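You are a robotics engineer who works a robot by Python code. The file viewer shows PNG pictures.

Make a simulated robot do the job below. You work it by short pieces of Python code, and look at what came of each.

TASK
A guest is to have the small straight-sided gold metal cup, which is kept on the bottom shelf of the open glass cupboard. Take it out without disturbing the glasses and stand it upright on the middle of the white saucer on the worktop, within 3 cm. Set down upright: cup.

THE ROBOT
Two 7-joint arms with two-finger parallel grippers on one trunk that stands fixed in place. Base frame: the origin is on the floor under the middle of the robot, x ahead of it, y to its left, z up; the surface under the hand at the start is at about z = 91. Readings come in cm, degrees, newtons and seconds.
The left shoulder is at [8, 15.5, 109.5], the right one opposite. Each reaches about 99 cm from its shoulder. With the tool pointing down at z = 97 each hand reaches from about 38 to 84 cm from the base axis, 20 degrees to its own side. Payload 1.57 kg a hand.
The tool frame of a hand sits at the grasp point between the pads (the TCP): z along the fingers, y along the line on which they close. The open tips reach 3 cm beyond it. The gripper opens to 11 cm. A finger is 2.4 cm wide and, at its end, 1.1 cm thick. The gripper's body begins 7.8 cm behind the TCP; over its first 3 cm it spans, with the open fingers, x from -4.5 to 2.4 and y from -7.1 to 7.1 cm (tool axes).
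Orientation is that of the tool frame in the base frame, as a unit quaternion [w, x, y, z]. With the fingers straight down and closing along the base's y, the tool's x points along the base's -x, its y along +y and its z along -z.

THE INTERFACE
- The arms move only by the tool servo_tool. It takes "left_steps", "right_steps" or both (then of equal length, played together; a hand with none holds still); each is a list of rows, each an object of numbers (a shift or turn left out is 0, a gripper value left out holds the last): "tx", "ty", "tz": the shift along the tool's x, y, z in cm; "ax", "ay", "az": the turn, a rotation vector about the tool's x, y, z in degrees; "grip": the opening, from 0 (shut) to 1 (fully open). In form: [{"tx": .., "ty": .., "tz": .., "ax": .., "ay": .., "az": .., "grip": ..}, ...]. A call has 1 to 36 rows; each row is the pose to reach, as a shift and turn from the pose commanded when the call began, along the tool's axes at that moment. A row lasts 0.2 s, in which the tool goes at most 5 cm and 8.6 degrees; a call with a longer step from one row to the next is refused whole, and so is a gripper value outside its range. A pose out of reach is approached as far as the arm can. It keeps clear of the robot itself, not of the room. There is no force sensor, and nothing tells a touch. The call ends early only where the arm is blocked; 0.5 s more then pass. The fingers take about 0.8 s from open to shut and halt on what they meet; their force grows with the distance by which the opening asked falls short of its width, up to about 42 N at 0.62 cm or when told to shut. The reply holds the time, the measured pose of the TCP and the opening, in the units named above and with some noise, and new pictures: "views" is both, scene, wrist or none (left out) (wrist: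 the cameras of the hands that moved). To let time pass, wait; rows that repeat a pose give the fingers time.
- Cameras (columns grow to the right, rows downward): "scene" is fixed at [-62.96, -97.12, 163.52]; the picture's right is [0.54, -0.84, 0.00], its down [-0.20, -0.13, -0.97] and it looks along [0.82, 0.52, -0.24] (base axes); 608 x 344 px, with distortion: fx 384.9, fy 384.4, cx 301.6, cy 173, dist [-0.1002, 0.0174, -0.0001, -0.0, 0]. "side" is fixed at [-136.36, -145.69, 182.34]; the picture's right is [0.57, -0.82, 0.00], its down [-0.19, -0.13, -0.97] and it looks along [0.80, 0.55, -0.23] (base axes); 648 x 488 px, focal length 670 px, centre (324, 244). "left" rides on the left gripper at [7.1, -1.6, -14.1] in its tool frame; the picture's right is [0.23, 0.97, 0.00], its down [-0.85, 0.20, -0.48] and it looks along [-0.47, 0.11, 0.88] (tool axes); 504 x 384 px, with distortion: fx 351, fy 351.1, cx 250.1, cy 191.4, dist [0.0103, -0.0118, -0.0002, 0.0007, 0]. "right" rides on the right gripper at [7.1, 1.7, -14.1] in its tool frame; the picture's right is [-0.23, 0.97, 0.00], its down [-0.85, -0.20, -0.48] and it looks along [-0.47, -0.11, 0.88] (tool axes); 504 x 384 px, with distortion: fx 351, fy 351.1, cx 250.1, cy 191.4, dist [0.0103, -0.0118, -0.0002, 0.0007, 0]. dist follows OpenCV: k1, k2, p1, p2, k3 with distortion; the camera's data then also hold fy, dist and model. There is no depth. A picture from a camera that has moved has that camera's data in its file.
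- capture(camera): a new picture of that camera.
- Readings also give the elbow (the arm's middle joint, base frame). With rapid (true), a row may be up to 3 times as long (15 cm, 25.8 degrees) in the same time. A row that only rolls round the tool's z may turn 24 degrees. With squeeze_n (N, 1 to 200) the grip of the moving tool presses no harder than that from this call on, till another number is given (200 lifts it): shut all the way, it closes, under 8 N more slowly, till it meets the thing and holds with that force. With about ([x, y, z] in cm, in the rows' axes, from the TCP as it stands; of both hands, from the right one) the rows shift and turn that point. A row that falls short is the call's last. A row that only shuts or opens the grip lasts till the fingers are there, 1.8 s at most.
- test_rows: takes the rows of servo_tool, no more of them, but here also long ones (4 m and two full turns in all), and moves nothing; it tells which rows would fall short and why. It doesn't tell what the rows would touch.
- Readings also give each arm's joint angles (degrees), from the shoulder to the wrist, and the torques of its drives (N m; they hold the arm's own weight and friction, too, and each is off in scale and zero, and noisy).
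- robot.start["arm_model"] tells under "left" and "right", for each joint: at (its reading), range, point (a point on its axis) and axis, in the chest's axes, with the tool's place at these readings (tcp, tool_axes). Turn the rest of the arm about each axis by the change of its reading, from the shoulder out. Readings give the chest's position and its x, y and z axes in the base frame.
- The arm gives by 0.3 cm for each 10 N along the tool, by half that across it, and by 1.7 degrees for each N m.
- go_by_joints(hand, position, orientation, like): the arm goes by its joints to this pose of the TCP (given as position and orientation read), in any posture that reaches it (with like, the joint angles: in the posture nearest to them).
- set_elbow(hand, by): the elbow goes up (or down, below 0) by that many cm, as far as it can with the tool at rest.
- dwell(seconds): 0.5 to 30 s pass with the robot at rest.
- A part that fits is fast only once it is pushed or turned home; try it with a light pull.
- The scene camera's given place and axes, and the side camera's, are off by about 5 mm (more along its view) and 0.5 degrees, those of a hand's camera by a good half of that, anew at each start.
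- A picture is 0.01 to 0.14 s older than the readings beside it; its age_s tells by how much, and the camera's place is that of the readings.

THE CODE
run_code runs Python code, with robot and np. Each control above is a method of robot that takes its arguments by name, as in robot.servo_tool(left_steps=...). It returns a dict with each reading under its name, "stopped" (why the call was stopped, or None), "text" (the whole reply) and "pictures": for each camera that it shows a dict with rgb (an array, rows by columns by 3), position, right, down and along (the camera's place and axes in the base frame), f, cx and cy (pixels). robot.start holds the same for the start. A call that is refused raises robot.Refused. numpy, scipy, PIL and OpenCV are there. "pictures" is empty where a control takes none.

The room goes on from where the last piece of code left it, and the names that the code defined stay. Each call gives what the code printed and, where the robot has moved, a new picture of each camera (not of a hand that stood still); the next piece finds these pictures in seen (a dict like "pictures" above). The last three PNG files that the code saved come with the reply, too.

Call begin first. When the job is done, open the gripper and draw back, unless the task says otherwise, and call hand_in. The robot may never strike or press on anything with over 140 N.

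Request:
begin()

```text
The code runs in /workdir/runs/start0.
clock: 0.0
left_position: [36.64, 8.08, 134.05]
left_orientation: [-0.002, 0.0, 1.0, -0.001]
left_width: 11.0
left_joint angles: [-6.5, -9.0, 17.6, 91.9, -5.8, 100.2, 22.9]
left_joint torques: [-1.58, -5.35, 0.71, -7.46, 0.01, 0.01, 0.17]
left_elbow: [5.36, 21.17, 148.43]
right_position: [49.42, -15.41, 133.89]
right_orientation: [-0.001, 0.0, 1.0, -0.001]
right_width: 11.01
right_joint angles: [-12.4, 6.5, -1.9, 73.5, -9.0, 101.4, 8.8]
right_joint torques: [-2.07, -11.31, 2.5, -6.95, -0.17, -0.16, 0.04]
right_elbow: [15.96, -20.01, 147.8]
chest position: [8.38, -0.01, 109.43]
chest axes: [[1.0, 0.0, -0.0022], [0.0, 1.0, 0.0001], [0.0022, -0.0001, 1.0]]
at 0 s; pictures: scene, right, left, side
```

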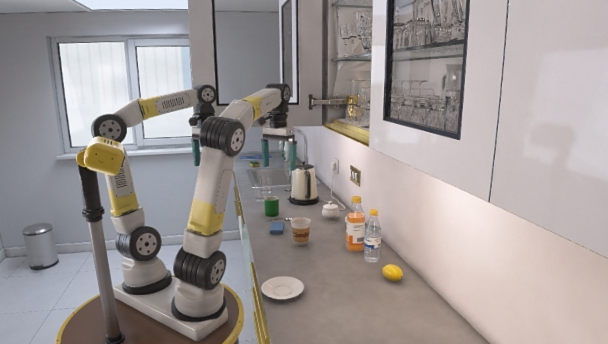

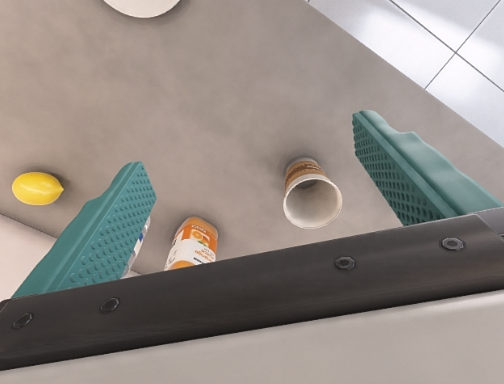

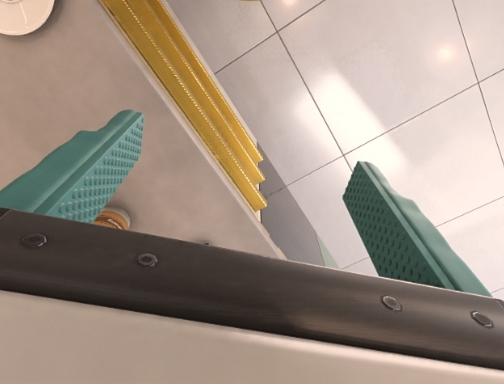

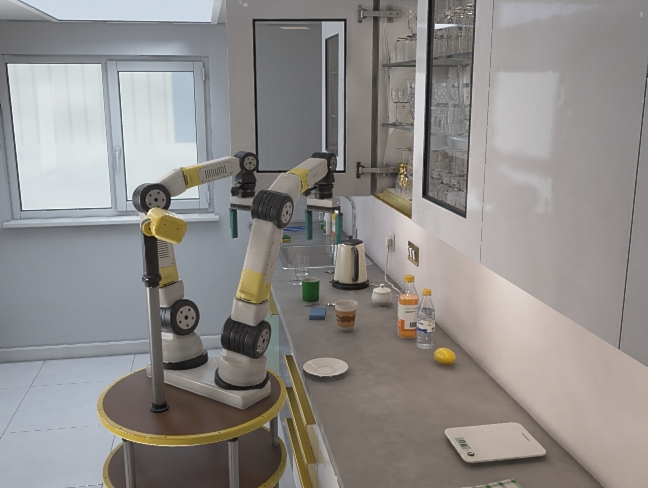

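```python
import json
from PIL import Image
print(robot.start.keys())
print(json.dumps(robot.start['arm_model'],default=lambda o:np.array(o).tolist()))
for k,p in robot.start['pictures'].items():
    print(k,{a:b for a,b in p.items() if a!='rgb'})
P=robot.start['pictures']
def crop(p,box,s,name):
    im=Image.fromarray(p['rgb']).crop(box); im=im.resize((int(im.width*s),int(im.height*s)),Image.LANCZOS); im.save(name)
crop(P['scene'],(250,0,480,170),5,'a.png')
crop(P['side'],(300,0,500,240),5,'b.png')
crop(P['side'],(260,210,560,488),4,'c.png')
```

```text
dict_keys(['stopped', 'text', 'clock', 'left_position', 'left_orientation', 'left_width', 'left_joint angles', 'left_joint torques', 'left_elbow', 'right_position', 'right_orientation', 'right_width', 'right_joint angles', 'right_joint torques', 'right_elbow', 'chest position', 'chest axes', 'pictures', 'arm_model'])
{"left": {"at": [-6.51, -8.99, 17.56, 91.93, -5.8, 100.25, 22.92], "range": [[-129.0, 129.0], [-84.0, 118.0], [-147.0, 147.0], [2.0, 147.0], [-164.0, 164.0], [-115.0, 115.0], [-172.0, 172.0]], "point": [[-0.21, 13.12, -14.78], [-0.24, 15.51, 0.03], [-2.09, 17.57, 11.46], [-2.94, 20.92, 38.97], [6.65, 17.28, 44.75], [28.07, 8.21, 49.03], [28.09, 8.21, 42.03]], "axis": [[-0.0022, 0.1594, 0.9872], [0.1137, 0.9809, -0.1581], [0.1574, -0.1749, -0.9719], [0.4044, 0.9093, -0.0982], [-0.9057, 0.3832, -0.181], [0.3895, 0.921, 0.0012], [-0.0034, 0.0001, 1.0]], "slides": [false, false, false, false, false, false, false], "tcp": [28.15, 8.21, 24.74], "tool_axes": [[-1.0, 0.0, -0.0034], [0.0, 1.0, -0.0001], [0.0034, -0.0001, -1.0]]}, "right": {"at": [-12.38, 6.53, -1.91, 73.52, -8.99, 101.43, 8.8], "range": [[-129.0, 129.0], [-84.0, 118.0], [-147.0, 147.0], [2.0, 147.0], [-164.0, 164.0], [-115.0, 115.0], [-172.0, 172.0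]], "point": [[-0.21, -13.1, -14.78], [-0.24, -15.49, 0.03], [1.04, -17.07, 11.62], [7.8, -19.99, 38.35], [17.9, -19.03, 44.32], [40.8, -15.49, 49.08], [40.82, -15.49, 42.08]], "axis": [[0.0022, 0.1592, -0.9872], [-0.2147, 0.9643, 0.155], [0.1089, -0.1341, 0.985], [-0.1823, 0.9714, 0.1524], [0.9679, 0.15, 0.2015], [-0.153, 0.9882, -0.0007], [0.0033, -0.0002, -1.0]], "slides": [false, false, false, false, false, false, false], "tcp": [40.88, -15.49, 24.78], "tool_axes": [[-1.0, 0.0, -0.0033], [0.0, 1.0, -0.0002], [0.0033, -0.0002, -1.0]]}}
scene {'position': array([-62.96, -97.12, 163.52]), 'right': array([ 0.5365, -0.8439,  0.    ]), 'down': array([-0.2015, -0.1281, -0.9711]), 'along': array([ 0.8195,  0.521 , -0.2388]), 'f': 384.9, 'cx': 301.6, 'cy': 173.0, 'fy': 384.4, 'dist': array([-1.002e-01,  1.740e-02, -1.000e-04, -0.000e+00,  0.000e+00]), 'model': 'radial', 'age_s': 0.039}
right {'position': array([ 42.34, -13.89, 148.15]), 'right': array([2.260e-01, 9.741e-01, 1.000e-04]), 'down': array([ 0.8559, -0.1986,  0.4775]), 'along': array([ 0.4652, -0.1079, -0.8786]), 'f': 351.0, 'cx': 250.1, 'cy': 191.4, 'fy': 351.1, 'dist': array([ 0.0103, -0.0118, -0.0002,  0.0007,  0.    ]), 'model': 'radial', 'age_s': 0.047}
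left {'position': array([ 29.6 ,   6.54, 148.19]), 'right': array([-2.270e-01,  9.739e-01,  1.000e-04]), 'down': array([0.8554, 0.1993, 0.478 ]), 'along': array([ 0.4656,  0.1086, -0.8784]), 'f': 351.0, 'cx': 250.1, 'cy': 191.4, 'fy': 351.1, 'dist': array([ 0.0103, -0.0118, -0.0002,  0.0007,  0.    ]), 'model': 'radial', 'age_s': 0.039}
side {'position': array([-136.36, -145.69,  182.34]), 'right': array([ 0.5691, -0.8222,  0.    ]), 'down': array([-0.1854, -0.1283, -0.9742]), 'along': array([ 0.8011,  0.5545, -0.2255]), 'f': 670.4, 'cx': 324.0, 'cy': 244.0, 'age_s': 0.039}
at 0 s; pictures: a.png, b.png, c.png
```

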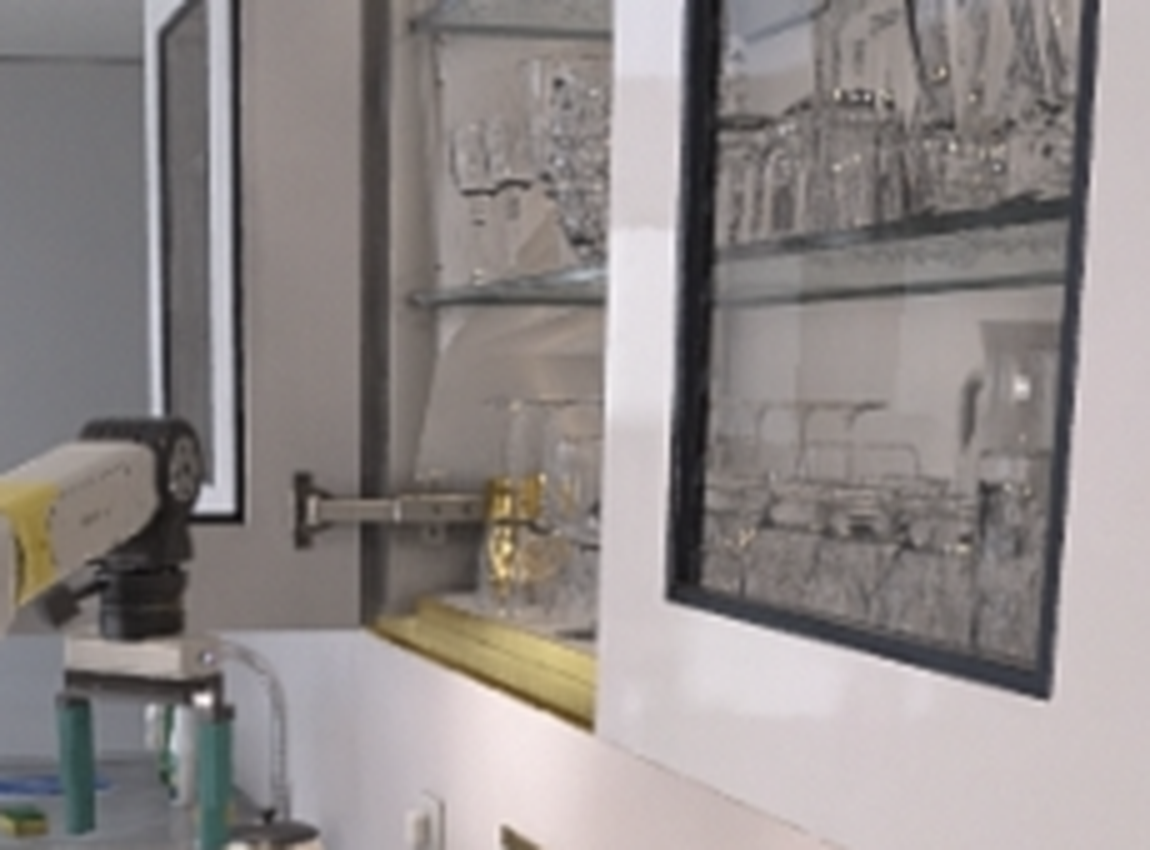

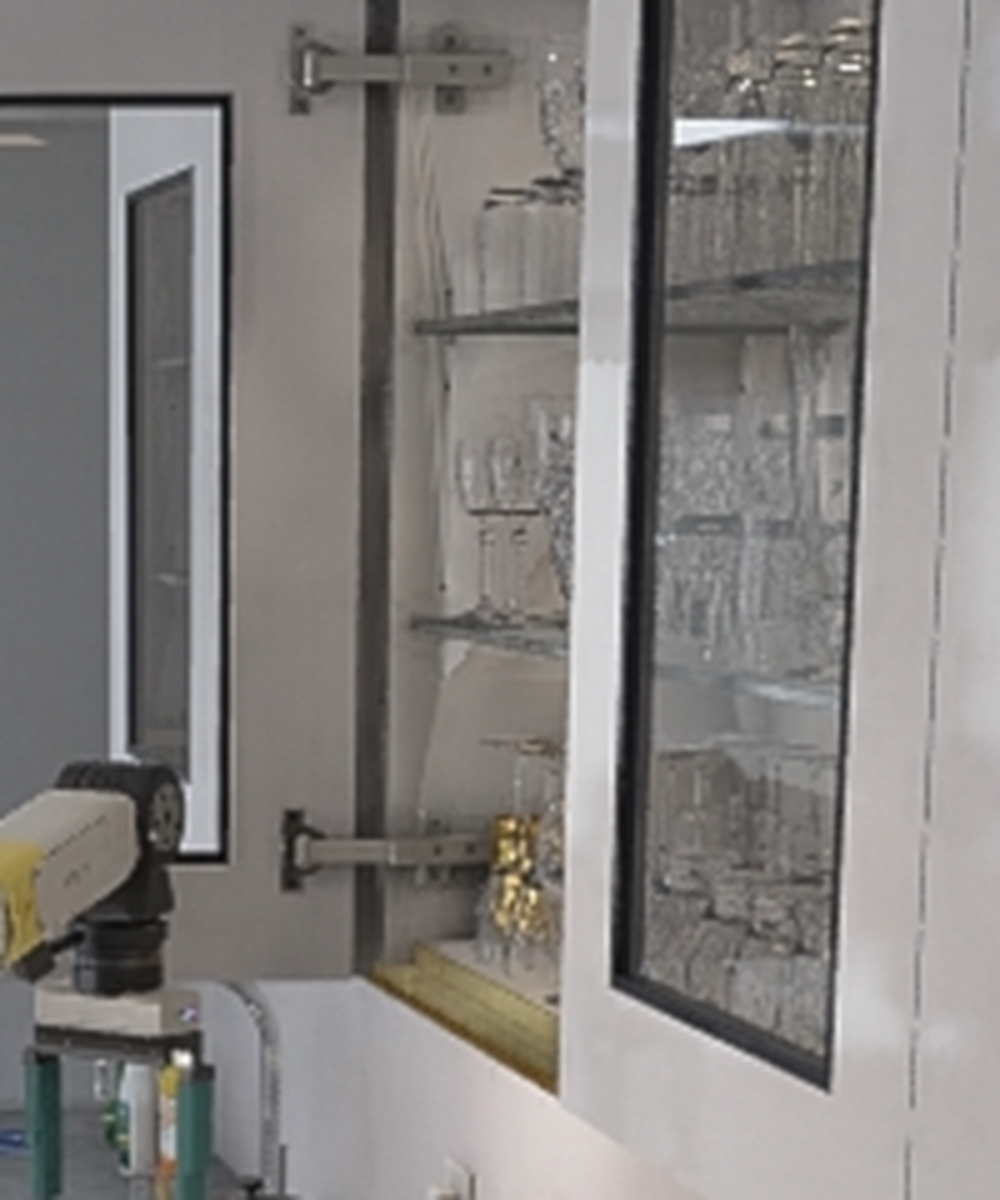

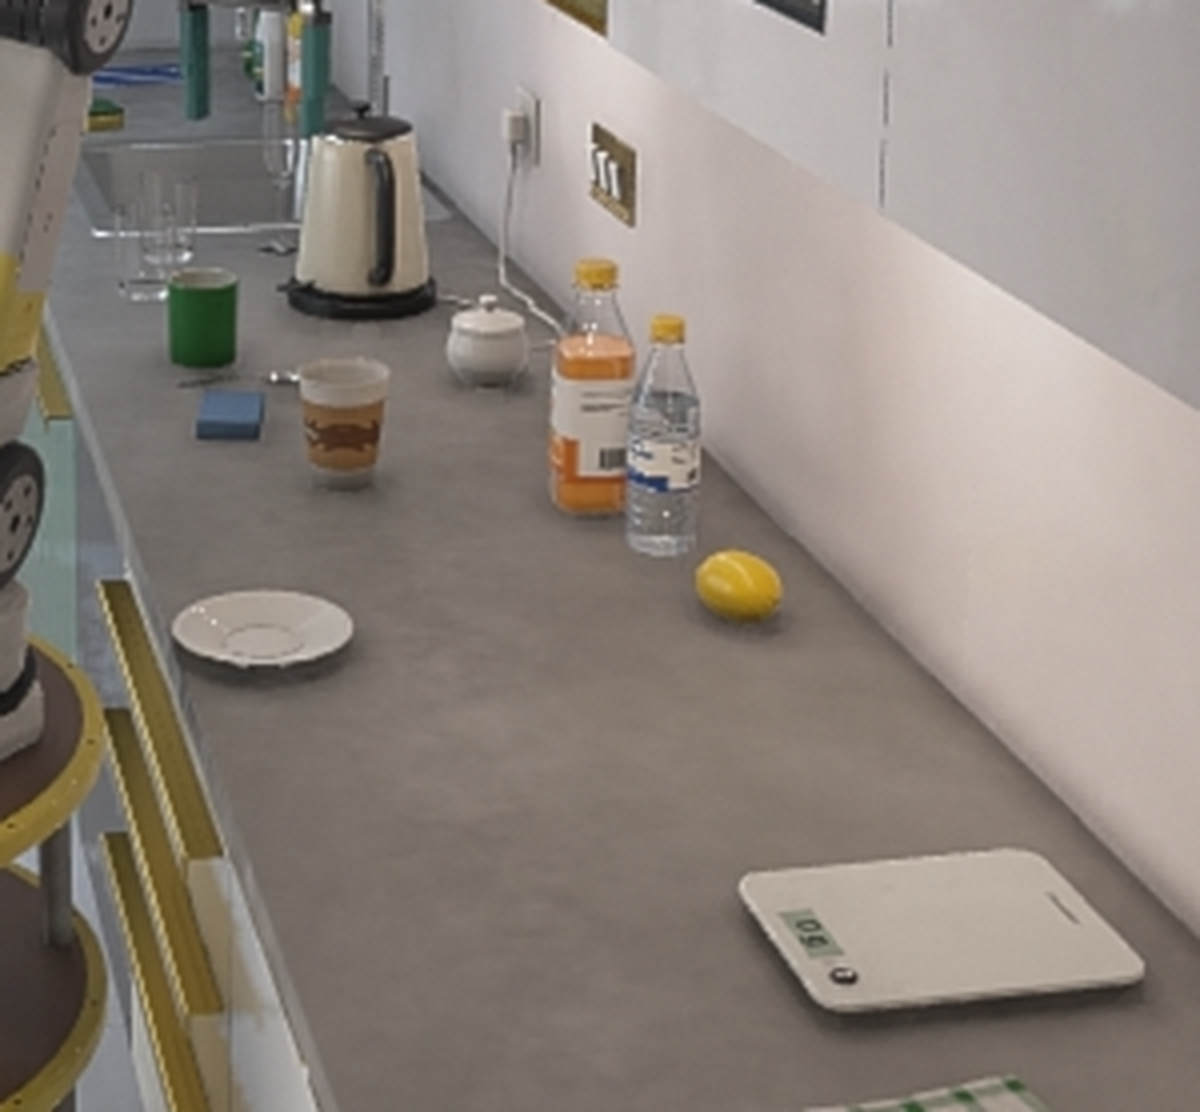

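```python
import cv2
from scipy.spatial.transform import Rotation as R
np.set_printoptions(precision=2,suppress=True,linewidth=150)
def Kof(p): return np.array([[p['f'],0,p['cx']],[0,p.get('fy',p['f']),p['cy']],[0,0,1.]])
def Rof(p): return np.array([p['right'],p['down'],p['along']],float)
def ray(p,u,v):
    d=np.array(p.get('dist',np.zeros(5)),float)
    x=cv2.undistortPoints(np.array([[[u,v]]],float),Kof(p),d)[0,0]
    r=Rof(p).T@np.array([x[0],x[1],1]); return np.array(p['position'],float),r/np.linalg.norm(r)
def proj(p,X):
    X=np.atleast_2d(np.array(X,float)); c=(X-p['position'])@Rof(p).T
    d=np.array(p.get('dist',np.zeros(5)),float)
    return cv2.projectPoints(c,np.zeros(3),np.zeros(3),Kof(p),d)[0][:,0]
def onz(p,u,v,z):
    o,r=ray(p,u,v); return o+r*(z-o[2])/r[2]
def tri(*obs):
    A=np.zeros((3,3));b=np.zeros(3);rs=[]
    for p,u,v in obs:
        o,r=ray(p,u,v);M=np.eye(3)-np.outer(r,r);A+=M;b+=M@o;rs.append((o,M))
    X=np.linalg.solve(A,b); return X,np.array([np.linalg.norm(M@(X-o)) for o,M in rs])
S,D,L0,R0=P['scene'],P['side'],P['left'],P['right']
print('saucer',onz(S,282.5,287,92.5),onz(D,326,367,92.5),tri((S,282.5,287),(D,326,367)))
print('lemon',tri((S,392.5,272),(D,445,356),(R0,37,187)))
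print('papercup top',tri((S,300,220),(D,346,303),(R0,312,203)))
print('wall base',onz(D,260+710/4,210+445/4,91),onz(D,260+1200/4,210+945/4,91),onz(S,486,343,91))
print('edge',onz(D,260+330/4,210+1110/4,91),onz(D,260+130/4,210+530/4,91),onz(R0,305,0,91),onz(R0,504,147,91),onz(L0,95,0,91),onz(L0,270,258,91))
print('cup corner L', tri((S,250+365/5,628/5),(D,300+358/5,975/5)))
print('cup corner R', tri((S,250+595/5,732/5),(D,300+558/5,1097/5)))
print('gold top', tri((S,250+515/5,480/5),(D,300+515/5,818/5)))
print('shelf2 L', tri((S,250+412/5,298/5),(D,300+412/5,624/5)))
print('door glass corner', tri((S,250+243/5,522/5),(D,300+229/5,862/5)))
print('door outer corner', tri((S,192,126),(D,231,197)))
print('glass R corner', tri((S,250+1050/5,700/5),(D,300+830/5,1093/5)))
print('glass L corner', tri((S,250+667/5,600/5),(D,300+612/5,983/5)))
```

```text
saucer [ 35.27 -26.71  92.5 ] [ 34.5  -28.23  92.5 ] (array([ 38.22, -25.14,  90.48]), array([0.45, 0.45]))
lemon (array([ 62.43, -57.31,  93.92]), array([0.67, 0.72, 0.75]))
papercup top (array([ 71.27, -11.27, 102.23]), array([0.77, 0.98, 0.64]))
wall base [100.56 -37.38  91.  ] [  29.91 -105.88   91.  ] [ 41.98 -92.96  91.  ]
edge [-18.2  -69.19  91.  ] [48.76 -3.4  91.  ] [44.1  -6.27 91.  ] [74.02 23.81 91.  ] [ 34.64 -15.05  91.  ] [74.24 21.17 91.  ]
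cup corner L (array([ 72.96, -21.45, 144.8 ]), array([0.5, 0.5]))
cup corner R (array([ 45.38, -52.6 , 143.38]), array([0.13, 0.13]))
gold top (array([ 72.68, -34.34, 157.03]), array([0.34, 0.34]))
shelf2 L (array([ 67.45, -28.39, 170.44]), array([0.6, 0.6]))
door glass corner (array([ 55.54, -21.2 , 154.52]), array([0.59, 0.59]))
door outer corner (array([ 27.18,   4.88, 147.68]), array([0.31, 0.31]))
glass R corner (array([ 10.26, -84.84, 152.74]), array([0.17, 0.17]))
glass L corner (array([ 36.35, -60.31, 152.49]), array([0.33, 0.33]))
at 0 s; pictures: none, as the robot has not moved
```

```python
th=np.radians(44)
U=np.array([np.cos(th),np.sin(th),0]);N=np.array([np.sin(th),-np.cos(th),0]);Z=np.array([0,0,1.])
def W(X): X=np.array(X,float); return np.array([X@U,X@N,X[2] if X.ndim==1 else X[:,2]]).T
def B(a,n,z): return a*U+n*N+z*Z
for z in (143,144,145,146):
    print(z,W(onz(S,192,126,z)),W(onz(S,323,125.6,z)),W(onz(D,231,197,z)),W(onz(D,371.6,195,z)),W(onz(S,369,146.4,z)),W(onz(D,411.6,219.4,z)))
crop(S,(160,0,340,180),5,'a.png')
crop(D,(200,0,400,240),5,'b.png')
AM=robot.start['arm_model'];CH=np.array(robot.start['chest position']);CA=np.array(robot.start['chest axes'])
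def fk(h,q):
    m=AM[h];T=np.eye(4);pts=[];axs=[]
    for i in range(7):
        p=np.array(m['point'][i]);a=np.array(m['axis'][i]);a=a/np.linalg.norm(a)
        pts.append(T[:3,:3]@p+T[:3,3]);axs.append(T[:3,:3]@a)
        Ri=R.from_rotvec(a*np.radians(q[i]-m['at'][i])).as_matrix();Ti=np.eye(4);Ti[:3,:3]=Ri;Ti[:3,3]=p-Ri@p;T=T@Ti
    tcp=T[:3,:3]@np.array(m['tcp'])+T[:3,3];Rt=T[:3,:3]@np.array(m['tool_axes']).T
    return CA.T@tcp+CH,CA.T@Rt,np.array(pts)@CA+CH,np.array(axs)@CA
for h in('left','right'):
    t,Rt,pts,ax=fk(h,robot.start[h+'_joint angles']);print(t,Rt,W(pts),sep='\n')
```

```text
143 [ 66.33  12.1  143.  ] [ 54.59  70.15 143.  ] [ 50.83  15.9  143.  ] [ 47.06  68.81 143.  ] [ -1.1   70.43 143.  ] [ -2.65  69.76 143.  ]
144 [ 57.61  12.78 144.  ] [ 46.43  68.01 144.  ] [ 44.47  15.76 144.  ] [ 40.8   67.31 144.  ] [ -6.54  68.27 144.  ] [ -7.65  68.25 144.  ]
145 [ 48.88  13.47 145.  ] [ 38.28  65.86 145.  ] [ 38.11  15.61 145.  ] [ 34.54  65.82 145.  ] [-11.98  66.11 145.  ] [-12.65  66.73 145.  ]
146 [ 40.15  14.15 146.  ] [ 30.12  63.72 146.  ] [ 31.76  15.46 146.  ] [ 28.27  64.33 146.  ] [-17.42  63.95 146.  ] [-17.65  65.21 146.  ]
[ 36.6    8.17 134.13]
[[-1.  0.  0.]
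 [ 0.  1. -0.]
 [-0. -0. -1.]]
[[ 14.96  -3.78  94.65]
 [ 16.62  -5.5  109.46]
 [ 16.74  -8.25 120.9 ]
 [ 18.49 -11.2  148.41]
 [ 22.86  -1.92 154.17]
 [ 31.97  19.5  158.42]
 [ 31.97  19.51 151.42]]
[ 49.32 -15.49 134.15]
[[-1. -0.  0.]
 [-0.  1.  0.]
 [-0.  0. -1.]]
[[ -3.25  15.08  94.65]
 [ -4.91  16.8  109.46]
 [ -5.08  18.85 121.05]
 [ -2.21  25.67 147.76]
 [  5.73  32.   153.72]
 [ 24.67  45.36 158.45]
 [ 24.68  45.37 151.45]]
at 0 s; pictures: a.png, b.png
```

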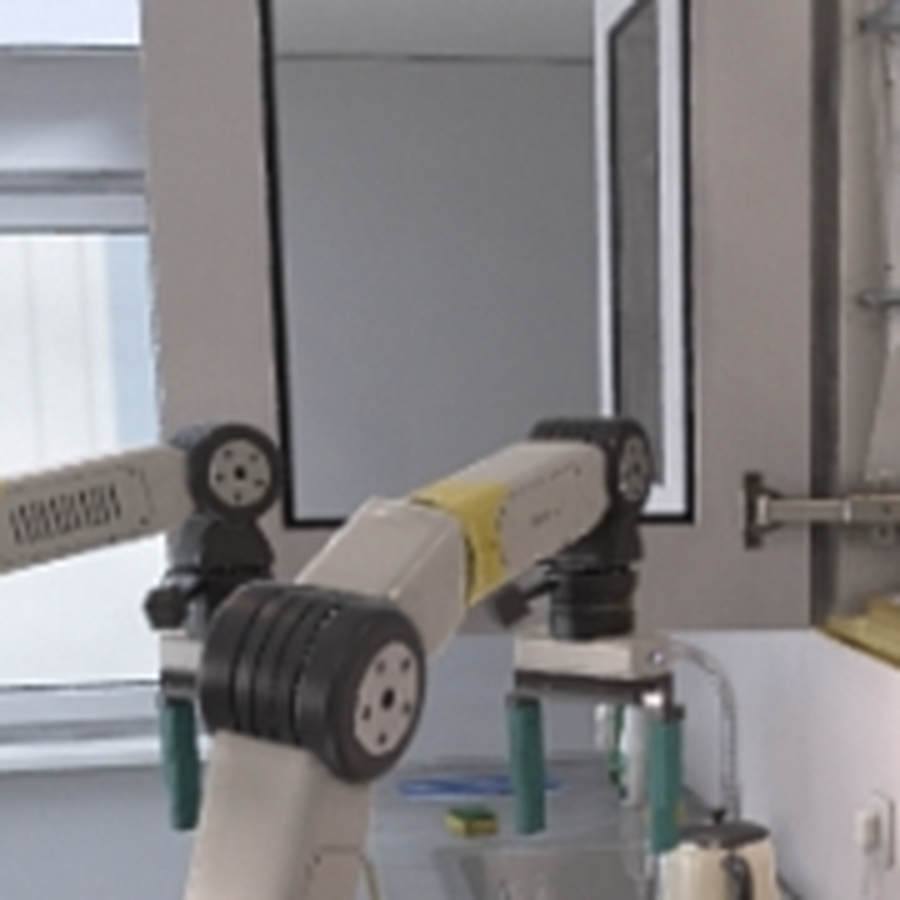

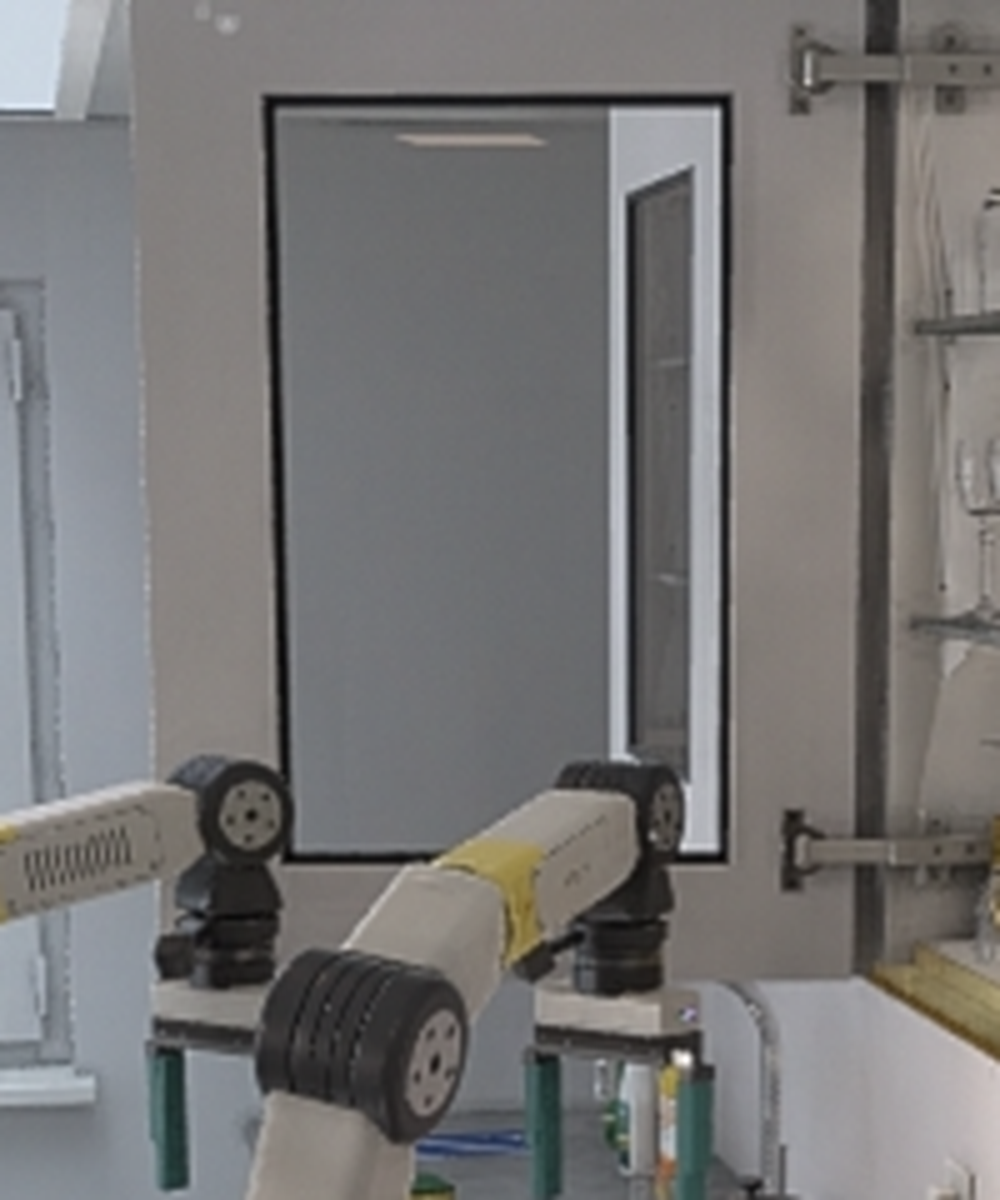

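```python
from scipy.optimize import least_squares
def ori(yaw=0,pitch=0,roll=0):
    # yaw from N towards U; pitch down positive; roll 0 = camera on top
    y=np.radians(yaw);p=np.radians(pitch)
    hdir=N*np.cos(y)+U*np.sin(y)
    z=hdir*np.cos(p)-Z*np.sin(p);x=hdir*np.sin(p)+Z*np.cos(p);yy=np.cross(z,x)
    return np.array([x,yy,z]).T@R.from_euler('z',roll,degrees=True).as_matrix()
def quat(M): q=R.from_matrix(M).as_quat(); return [float(q[3]),float(q[0]),float(q[1]),float(q[2])]
def mat(q): return R.from_quat([q[1],q[2],q[3],q[0]]).as_matrix()
def ik(h,pos,M,q0,w=0.002):
    rg=np.array(AM[h]['range']);q0=np.clip(q0,rg[:,0]+2.1,rg[:,1]-2.1)
    def f(q):
        t,Rt,_,_=fk(h,q)
        return np.r_[t-pos,R.from_matrix(Rt@M.T).as_rotvec()*40,(q-q0)*w]
    s=least_squares(f,q0,bounds=(rg[:,0]+2,rg[:,1]-2),max_nfev=60)
    return s.x,np.linalg.norm(s.fun[:6])
rng=np.random.default_rng(0)
def iks(h,pos,M,n=12):
    rg=np.array(AM[h]['range']);out=[]
    for i in range(n):
        q0=np.array(robot.start[h+'_joint angles'],float)
        if i: q0=q0+rng.normal(size=7)*np.array([30,20,40,20,90,70,90])
        q,e=ik(h,pos,M,q0)
        if e<0.1: out.append(q)
    return out
for nm,pos,M in [('top',B(20,52,155),ori(0,0,0)),('under',B(20,52,155),ori(0,0,180)),('top grasp',B(25,76,152),ori(0,10,0))]:
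    print(nm)
    for q in iks('right',pos,M): print(q.round(0),W(fk('right',q)[2][3]).round(0))
```

```text
top
[-16. -12.  14. 101. -94.  75. -95.] [-13.  18. 148.]
[ 97. -65.  37. 101.  49.  32. 170.] [ 21.  -0. 134.]
[ -80.   67. -145.  101. -125.  -35.  -14.] [ 22.   1. 133.]
[-44. -12.  -9. 101. -98.  81. -96.] [-14.  22. 148.]
[  57.  -33.   52.  101.  -63.   40. -104.] [ -2.   2. 146.]
[-43. -12.  -8. 101. -98.  81. -96.] [-14.  22. 148.]
[  5. -14.  29. 101.  90. -69.  85.] [-12.  15. 148.]
[113. -74.  26. 101.  74.  50. 156.] [ 28.   6. 129.]
[-11. -13.  17. 101.  87. -74.  85.] [-13.  18. 148.]
[ 97. -65.  37. 101.  49.  32. 170.] [ 21.  -0. 134.]
[ 77. -49.  48. 101. 162. -25.  44.] [  9.  -2. 141.]
under
[-17. -12.  12. 101. -94.  75.  85.] [-13.  18. 148.]
[ 81. -53.  46. 101.  -2.  24.  30.] [ 11.  -3. 140.]
[-38. -12.  -4. 101. -97.  80.  84.] [-14.  21. 148.]
[100. -67.  35. 101.  54.  35. -14.] [ 22.   1. 133.]
[-22. -12.   9. 101. -95.  76.  84.] [-13.  19. 148.]
[-19. -12.  11. 101. -94.  75.  85.] [-13.  19. 148.]
[  3. -14.  28. 101. -90.  69.  85.] [-12.  15. 148.]
[ -63.  -13.  -23.  101. -102.   86.   83.] [-14.  25. 147.]
[ -92.   58. -138.  101. -157.  -25. -170.] [ 15.  -2. 137.]
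[ 66. -41.  51. 101. -47.  32.  66.] [  3.  -1. 144.]
top grasp
[  -9.   13.   -7.   68.  -76.   50. -112.] [  1.  29. 147.]
[  -3.   13.    0.   68.  -78.   52. -111.] [  0.  29. 147.]
[ -19.   13.  -21.   68.  -72.   48. -112.] [  2.  28. 147.]
[ 16.  14.  27.  68.  94. -57.  70.] [ -1.  31. 146.]
[   6.   13.   13.   68.  -82.   54. -111.] [ -0.  30. 146.]
[  -4.   13.   -1.   68.  -78.   52. -111.] [  0.  29. 147.]
[ -34.   65. -138.   68.   83.   55.  170.] [ 26.  28. 131.]
[ -28.   15.  -34.   68.  -67.   45. -114.] [  3.  27. 147.]
[ -34.   65. -138.   68.   83.   55.  170.] [ 26.  28. 131.]
[ -19.   13.  -21.   68.  -72.   48. -112.] [  2.  28. 147.]
[   2.   13.    7.   68.  -80.   53. -111.] [ -0.  30. 146.]
at 0 s; pictures: none, as the robot has not moved
```

```python
from scipy.spatial.transform import Slerp
ST={'r':robot.start}
CMD={h:[np.array(robot.start[h+'_position'],float),mat(robot.start[h+'_orientation'])] for h in('left','right')}
CMD['right']=[np.array([49.35,-15.46,134.0]),np.diag([-1.,1,-1])]
CMD['left']=[np.array([36.62,8.1,134.05]),np.diag([-1.,1,-1])]
def mkrows(h,way,v=2.5,w=5,grip=None,smooth=True):
    p0,M0=CMD[h];rows=[];pa,Ma=p0,M0;poses=[]
    for pb,Mb in way:
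        if Mb is None: Mb=Ma
        if pb is None: pb=pa
        ang=np.degrees(R.from_matrix(Ma.T@Mb).magnitude())
        n=max(1,int(np.ceil(max(np.linalg.norm(pb-pa)/v,ang/w)*(1.5 if smooth else 1))))
        rv=R.from_matrix(Ma.T@Mb).as_rotvec()
        for i in range(1,n+1):
            s=i/n
            if smooth: s=s*s*(3-2*s)
            poses.append((pa+(pb-pa)*s,Ma@R.from_rotvec(rv*s).as_matrix()))
        pa,Ma=pb,Mb
    return poses
def torows(h,poses,grip=None):
    p0,M0=CMD[h];rows=[]
    for p,M in poses:
        t=M0.T@(p-p0);a=np.degrees(R.from_matrix(M0.T@M).as_rotvec())
        r=dict(zip(('tx','ty','tz','ax','ay','az'),map(float,np.r_[t,a])))
        if grip is not None: r['grip']=float(grip)
        rows.append(r)
    return rows
def show(h,r=None):
    r=r or ST['r'];p=np.array(r[h+'_position']);M=mat(r[h+'_orientation'])
    print(h,'t',r['clock'],'W',W(p),'err',W(p-CMD[h][0]),'rot err',np.degrees(R.from_matrix(CMD[h][1].T@M).as_rotvec()),'w',r[h+'_width'],'q',r[h+'_joint angles'],'tq',r[h+'_joint torques'],'stopped',r['stopped'])
def go(h,way,v=2.5,w=5,grip=None,smooth=True,**kw):
    poses=mkrows(h,way,v,w,smooth=smooth)
    for i in range(0,len(poses),36):
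        ch=poses[i:i+36]
        r=robot.servo_tool(**{h+'_steps':torows(h,ch,grip)},**kw);ST['r']=r
        CMD[h]=[ch[-1][0].copy(),ch[-1][1].copy()]
        if r['stopped'] or np.linalg.norm(np.array(r[h+'_position'])-CMD[h][0])>1:
            print('!!',r['text']);CMD[h]=[np.array(r[h+'_position']),mat(r[h+'_orientation'])];show(h);raise RuntimeError('stopped')
    show(h);return r
def test(h,way,v=4.5,w=8):
    poses=mkrows(h,way,v,w,smooth=False)
    print(robot.test_rows(**{h+'_steps':torows(h,poses)})['text'])
    q=np.array(ST['r'][h+'_joint angles'],float)
    for k,(p,M) in enumerate(poses):
        q,e=ik(h,p,M,q)
        if k%3==0 or k==len(poses)-1:
            pts=fk(h,q)[2];print(k,q.round(0),round(e,2),'tcp',W(p).round(0),'elb',W(pts[3]).round(0),'wr',W(pts[5]).round(0))
test('left',[(B(30,2,128),None)])
test('right',[(B(16,50,157),ori(0,0,0))])
```

```text
every row is in reach
0 [ -6. -14.  15.  98.  -5.  99.  20.] 0.0 tcp [ 32.  16. 133.] elb [ 16. -14. 148.] wr [ 32.  16. 157.]
3 [ -6. -29.   5. 113.  -6.  98.  10.] 0.0 tcp [ 30.   6. 129.] elb [ 10. -22. 145.] wr [ 30.   6. 154.]
4 [ -6. -34.   2. 117.  -8.  99.   7.] 0.0 tcp [ 30.   2. 128.] elb [  8. -24. 143.] wr [ 30.   2. 152.]
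every row is in reach
0 [-14.   9.  -1.  70. -14. 106.   4.] 0.0 tcp [ 24.  46. 135.] elb [ -1.  26. 148.] wr [ 26.  45. 159.]
3 [-54.  17. -50.  62. -19. 113. -24.] 0.0 tcp [ 23.  46. 139.] elb [  5.  22. 147.] wr [ 31.  41. 161.]
6 [-63.  19. -56.  63. -35. 112. -43.] 0.0 tcp [ 22.  47. 142.] elb [  6.  19. 147.] wr [ 33.  37. 161.]
9 [-73.  14. -55.  71. -54. 108. -56.] 0.0 tcp [ 20.  48. 146.] elb [  3.  18. 148.] wr [ 33.  32. 160.]
12 [-83.   4. -51.  83. -76. 107. -67.] 0.0 tcp [ 19.  49. 150.] elb [ -3.  20. 149.] wr [ 29.  28. 158.]
15 [-87. -10. -42.  94. -97. 107. -83.] 0.0 tcp [ 17.  49. 153.] elb [-10.  26. 148.] wr [ 24.  26. 157.]
18 [ -86.  -22.  -31.  102. -110.  100. -105.] 0.0 tcp [ 16.  50. 157.] elb [-16.  30. 145.] wr [ 16.  26. 157.]
at 0 s; pictures: scene, side
```

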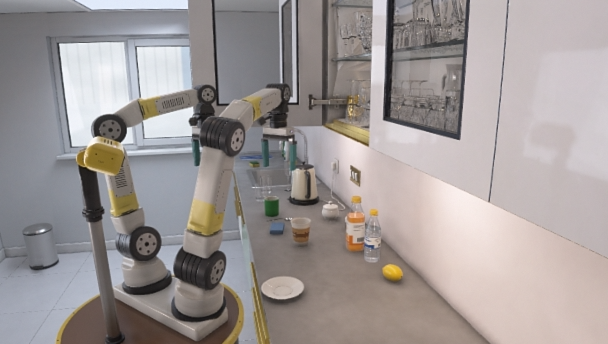

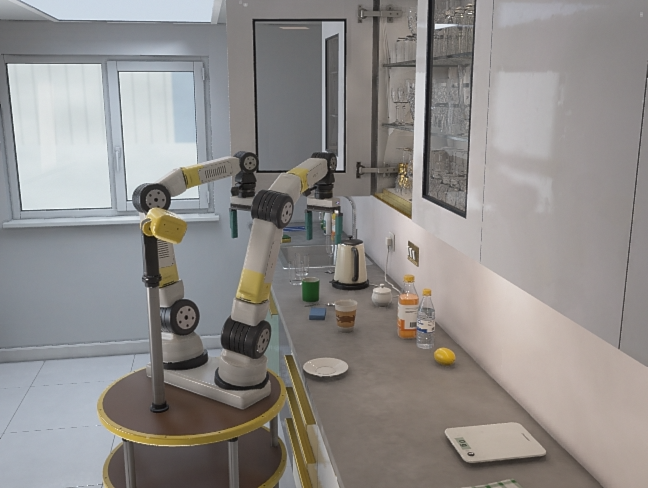

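```python
go('left',[(B(30,7,130),None)])
test('right',[(B(10,45,138),None),(B(14,49,157),ori(0,0,0))])
go('right',[(B(10,45,138),None)])
```

```text
left t 2.8 W [ 30.08   7.18 130.12] err [0.08 0.18 0.12] rot err [0.11 0.23 0.  ] w 11.0 q [-5.3, -27.8, 7.9, 110.7, -5.4, 98.8, 11.5] tq [-0.83, 1.12, 0.94, -7.76, 0.06, 0.12, 0.21] stopped None
right hand would fall short: row 21 (row 21: the arm would meet the robot's body; short by 1.0 cm and 7.0 degrees; another posture of the arm reaches the last pose)
0 [-11.   2.  -3.  76.  -9. 102.   6.] 0.0 tcp [ 21.  45. 135.] elb [ -5.  24. 148.] wr [ 21.  45. 159.]
3 [ -7.  -8.  -8.  80. -11. 108.  -4.] 0.0 tcp [ 10.  45. 138.] elb [-11.  21. 148.] wr [ 10.  45. 162.]
6 [ 62.  -7.  62.  73. -21. 113. -24.] 0.01 tcp [ 11.  46. 141.] elb [ -5.  19. 149.] wr [ 17.  42. 164.]
9 [ 78. -11.  82.  72. -35. 112. -42.] 0.0 tcp [ 11.  46. 144.] elb [ -2.  18. 149.] wr [ 22.  38. 164.]
12 [ 69. -13.  79.  77. -48. 107. -57.] 0.0 tcp [ 12.  47. 147.] elb [ -3.  15. 149.] wr [ 24.  33. 163.]
15 [ 55. -18.  66.  85. -58.  95. -72.] 0.0 tcp [ 13.  48. 150.] elb [ -4.  11. 148.] wr [ 24.  29. 160.]
18 [ 43. -24.  53.  95. -65.  78. -85.] 0.0 tcp [ 13.  48. 153.] elb [ -7.   7. 148.] wr [ 21.  26. 158.]
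21 [  31.  -29.   40.  102.  -71.   59. -100.] 0.0 tcp [ 14.  49. 156.] elb [-11.   5. 146.] wr [ 16.  25. 157.]
22 [  28.  -30.   35.  104.  -73.   52. -105.] 0.0 tcp [ 14.  49. 157.] elb [-12.   4. 146.] wr [ 14.  25. 157.]
right t 5.8 W [  9.91  44.96 138.12] err [-0.09 -0.04  0.12] rot err [0.11 0.11 0.  ] w 11.01 q [-6.6, -8.0, -7.4, 79.8, -10.7, 107.8, -4.1] tq [-1.31, -5.73, 2.8, -6.14, -0.21, -0.21, 0.02] stopped None
at 6 s; pictures: scene, right, left, side
```

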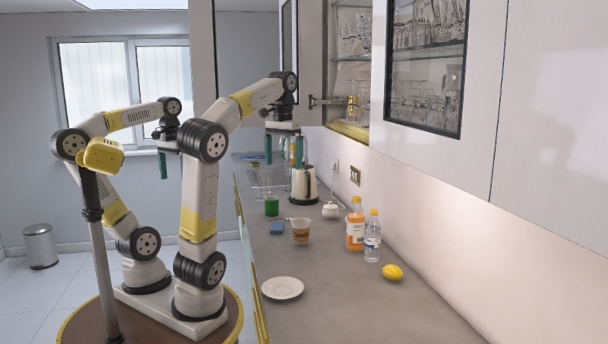

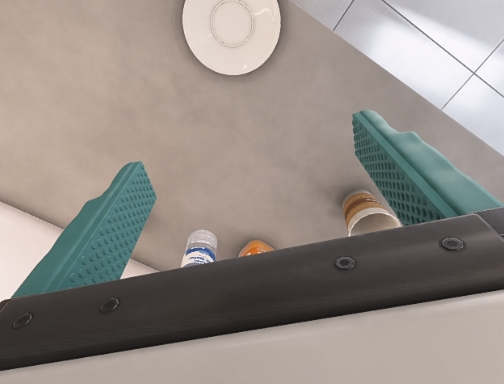

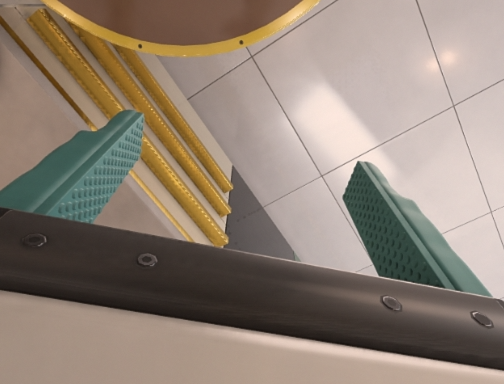

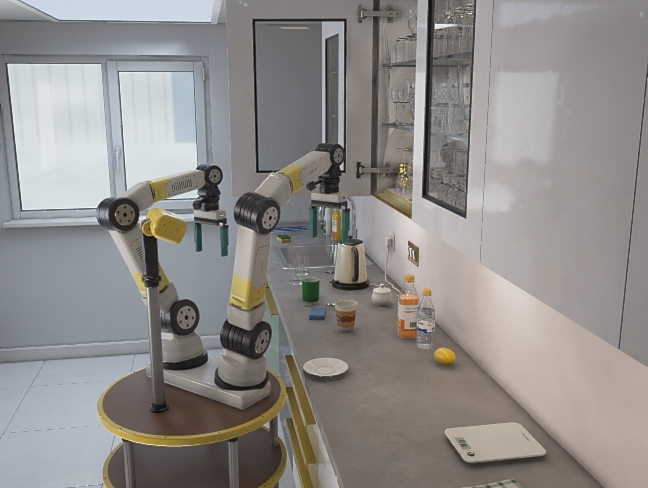

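```python
R1=seen['right'];S1=seen['scene'];D1=seen['side']
crop(R1,(160,0,310,100),7,'a.png')
print(W(onz(R1,232,23,91.7)))
print(W(onz(S1,192,126,144)),W(onz(D1,232,196,144)))
test('right',[(B(20,52,157),ori(0,0,0))])
test('right',[(B(18,54,157),ori(0,0,0))])
```

```text
[ 5.33 42.97 91.7 ]
[ 57.61  12.78 144.  ] [ 46.77  16.19 144.  ]
every row is in reach
0 [ -8.  -5.  -5.  77. -16. 111.  -8.] 0.0 tcp [ 11.  45. 139.] elb [ -9.  22. 148.] wr [ 13.  44. 163.]
3 [ 88. -10.  86.  70. -24. 113. -32.] 0.0 tcp [ 12.  46. 142.] elb [ -2.  19. 149.] wr [ 20.  41. 164.]
6 [ 93. -15.  94.  69. -36. 109. -50.] 0.0 tcp [ 14.  48. 145.] elb [  1.  17. 148.] wr [ 25.  37. 164.]
9 [ 85. -15.  94.  74. -50. 103. -63.] 0.0 tcp [ 15.  49. 148.] elb [  1.  15. 148.] wr [ 28.  33. 162.]
12 [ 68. -13.  85.  82. -66.  95. -73.] 0.0 tcp [ 17.  50. 151.] elb [ -3.  15. 149.] wr [ 27.  30. 160.]
15 [ 50. -17.  65.  91. -72.  77. -86.] 0.0 tcp [ 18.  51. 154.] elb [ -5.  12. 149.] wr [ 25.  28. 158.]
18 [  38.  -22.   49.   97.  -77.   55. -101.] 0.0 tcp [ 20.  52. 157.] elb [ -8.   9. 148.] wr [ 20.  28. 157.]
every row is in reach
0 [ -8.  -5.  -6.  77. -16. 111.  -8.] 0.0 tcp [ 10.  45. 139.] elb [ -9.  22. 148.] wr [ 13.  44. 163.]
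3 [ 88.  -9.  86.  70. -24. 113. -32.] 0.0 tcp [ 12.  47. 142.] elb [ -2.  19. 149.] wr [ 20.  42. 164.]
6 [ 93. -14.  93.  70. -37. 109. -50.] 0.0 tcp [ 13.  48. 145.] elb [  1.  17. 148.] wr [ 24.  38. 164.]
9 [ 84. -14.  92.  75. -52. 102. -63.] 0.0 tcp [ 14.  50. 148.] elb [ -0.  16. 149.] wr [ 27.  34. 162.]
12 [ 64. -13.  79.  83. -66.  92. -74.] 0.0 tcp [ 15.  51. 151.] elb [ -3.  15. 149.] wr [ 26.  31. 160.]
15 [ 49. -19.  59.  92. -71.  73. -88.] 0.0 tcp [ 17.  53. 154.] elb [ -5.  11. 148.] wr [ 23.  29. 158.]
18 [  39.  -23.   44.   98.  -76.   50. -102.] 0.0 tcp [ 18.  54. 157.] elb [ -8.   8. 148.] wr [ 18.  30. 157.]
at 6 s; pictures: scene, side, a.png
```

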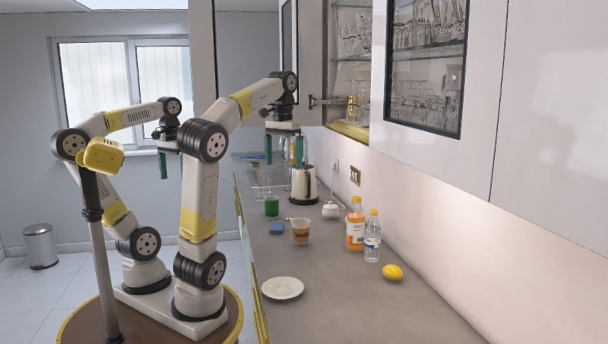

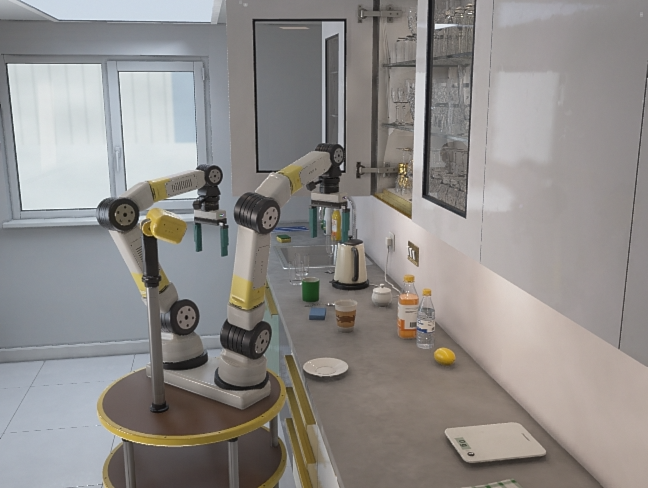

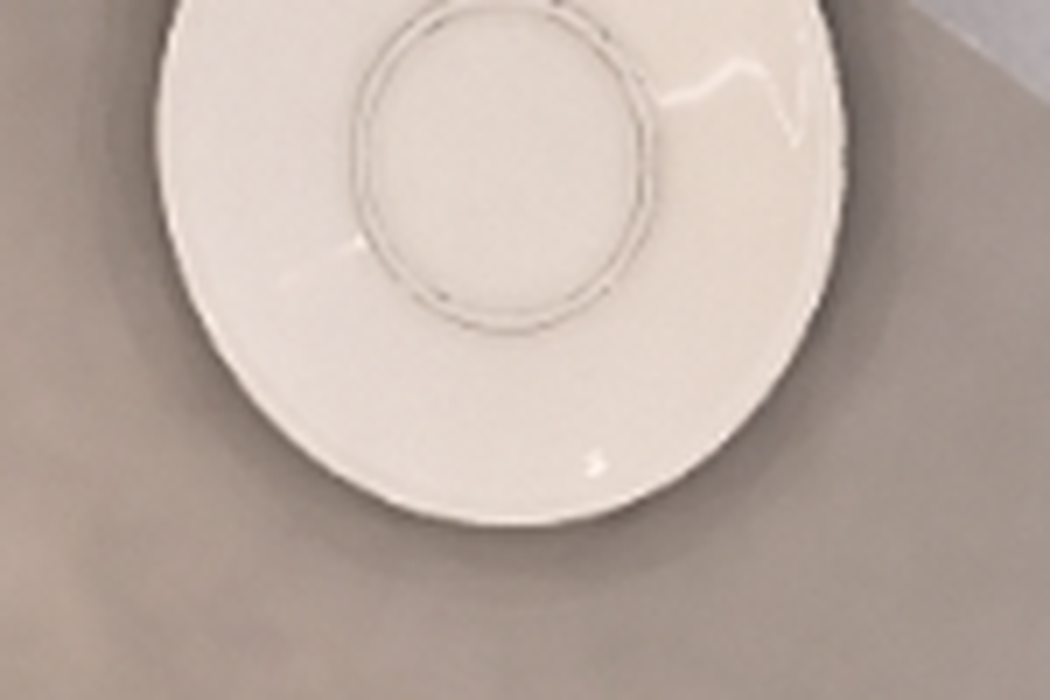

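```python
go('right',[(B(19,53,157),ori(0,0,0))],w=4)
def snap(name=None,cam='right',box=None,s=2.5):
    p=robot.capture(camera=cam)['pictures'][cam]
    if name: crop(p,box or (0,0,p['rgb'].shape[1],p['rgb'].shape[0]),s,name)
    return p
V1=snap('a.png')
```

```text
right t 21.5 W [ 18.92  53.05 157.23] err [-0.08  0.05  0.23] rot err [ 0.05 -0.15 -0.06] w 11.01 q [44.5, -25.1, 47.9, 97.4, -71.7, 49.0, -103.5] tq [-0.88, -0.67, -0.14, -8.19, -1.18, -0.34, -0.01] stopped None
at 21 s; pictures: scene, right, side, a.png
```

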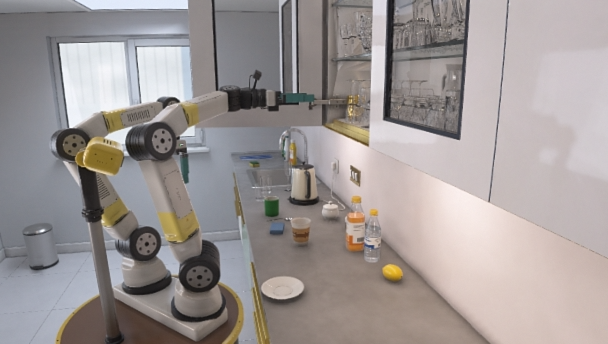

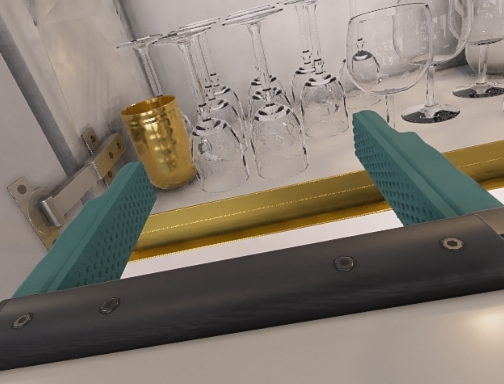

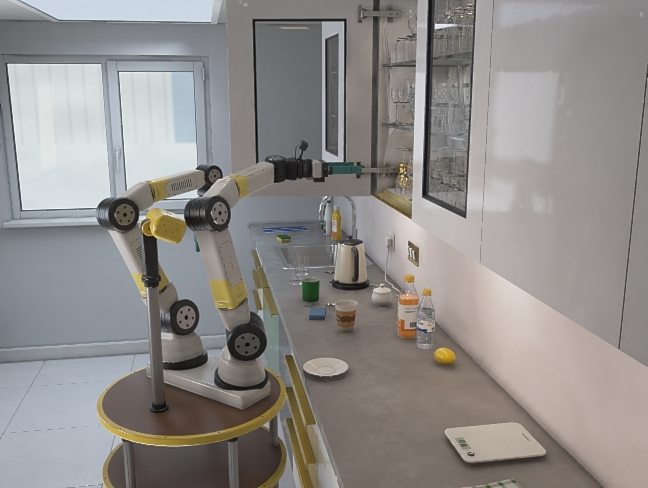

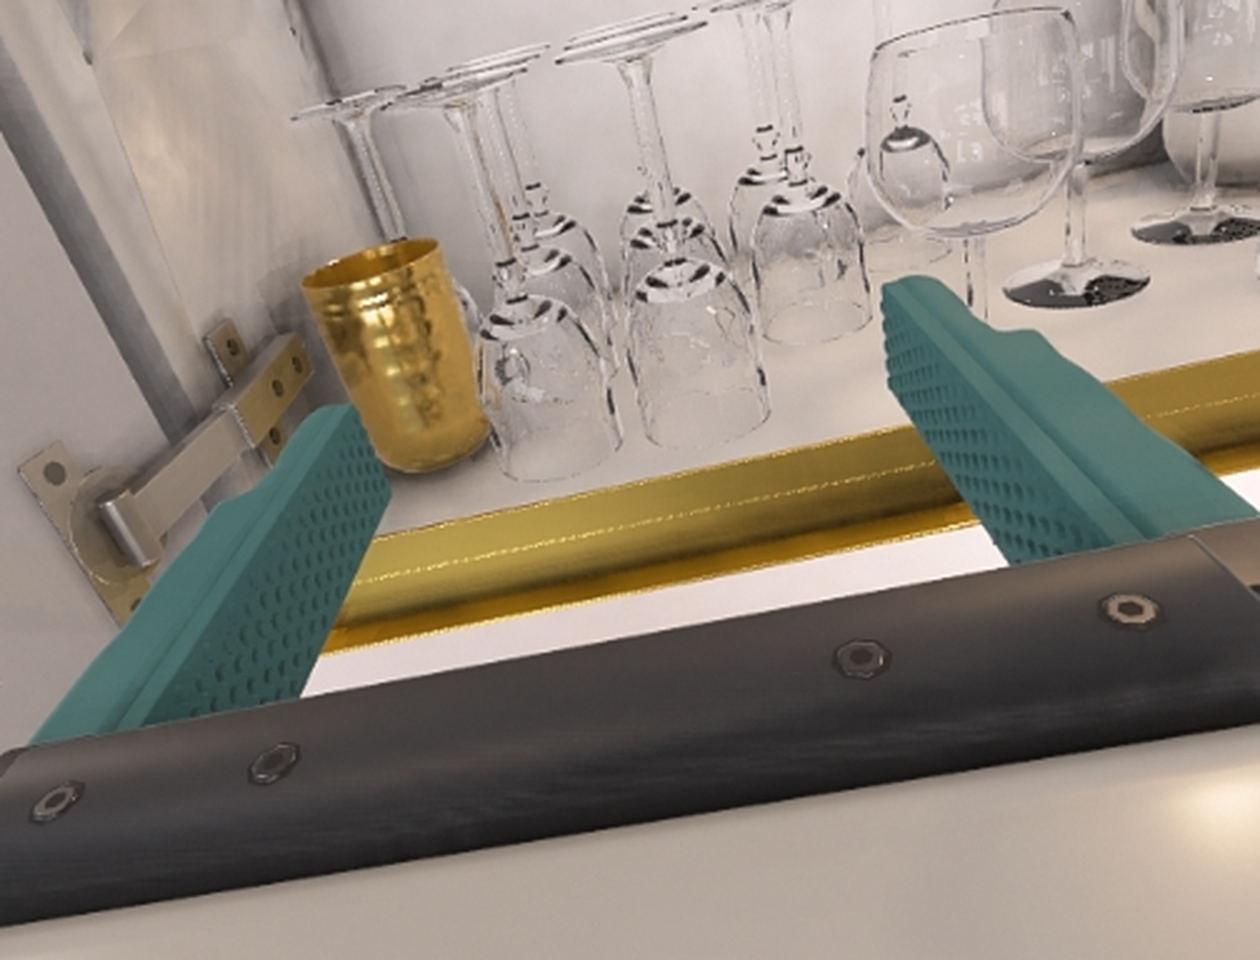

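```python
go('right',[(B(17,55,157),ori(-20,-5,0))])
V2=snap('a.png')
go('right',[(B(28,55,157),ori(0,-5,0))])
V3=snap('b.png')
```

```text
right t 23.9 W [ 16.8   55.01 157.03] err [-0.2   0.01  0.03] rot err [ 0.28 -0.04 -0.34] w 11.01 q [67.3, -22.7, 69.0, 93.0, -81.0, 66.7, -94.0] tq [-1.1, -0.07, -0.74, -7.48, -1.5, -0.2, 0.06] stopped None
right t 25.7 W [ 27.98  54.99 157.11] err [-0.02 -0.01  0.11] rot err [-0.16  0.   -0.17] w 11.01 q [70.2, -18.0, 80.9, 89.8, -84.2, 56.5, -92.3] tq [-2.15, 1.0, -0.6, -7.45, -1.46, -0.29, 0.05] stopped None
at 26 s; pictures: scene, right, side, a.png, b.png
```

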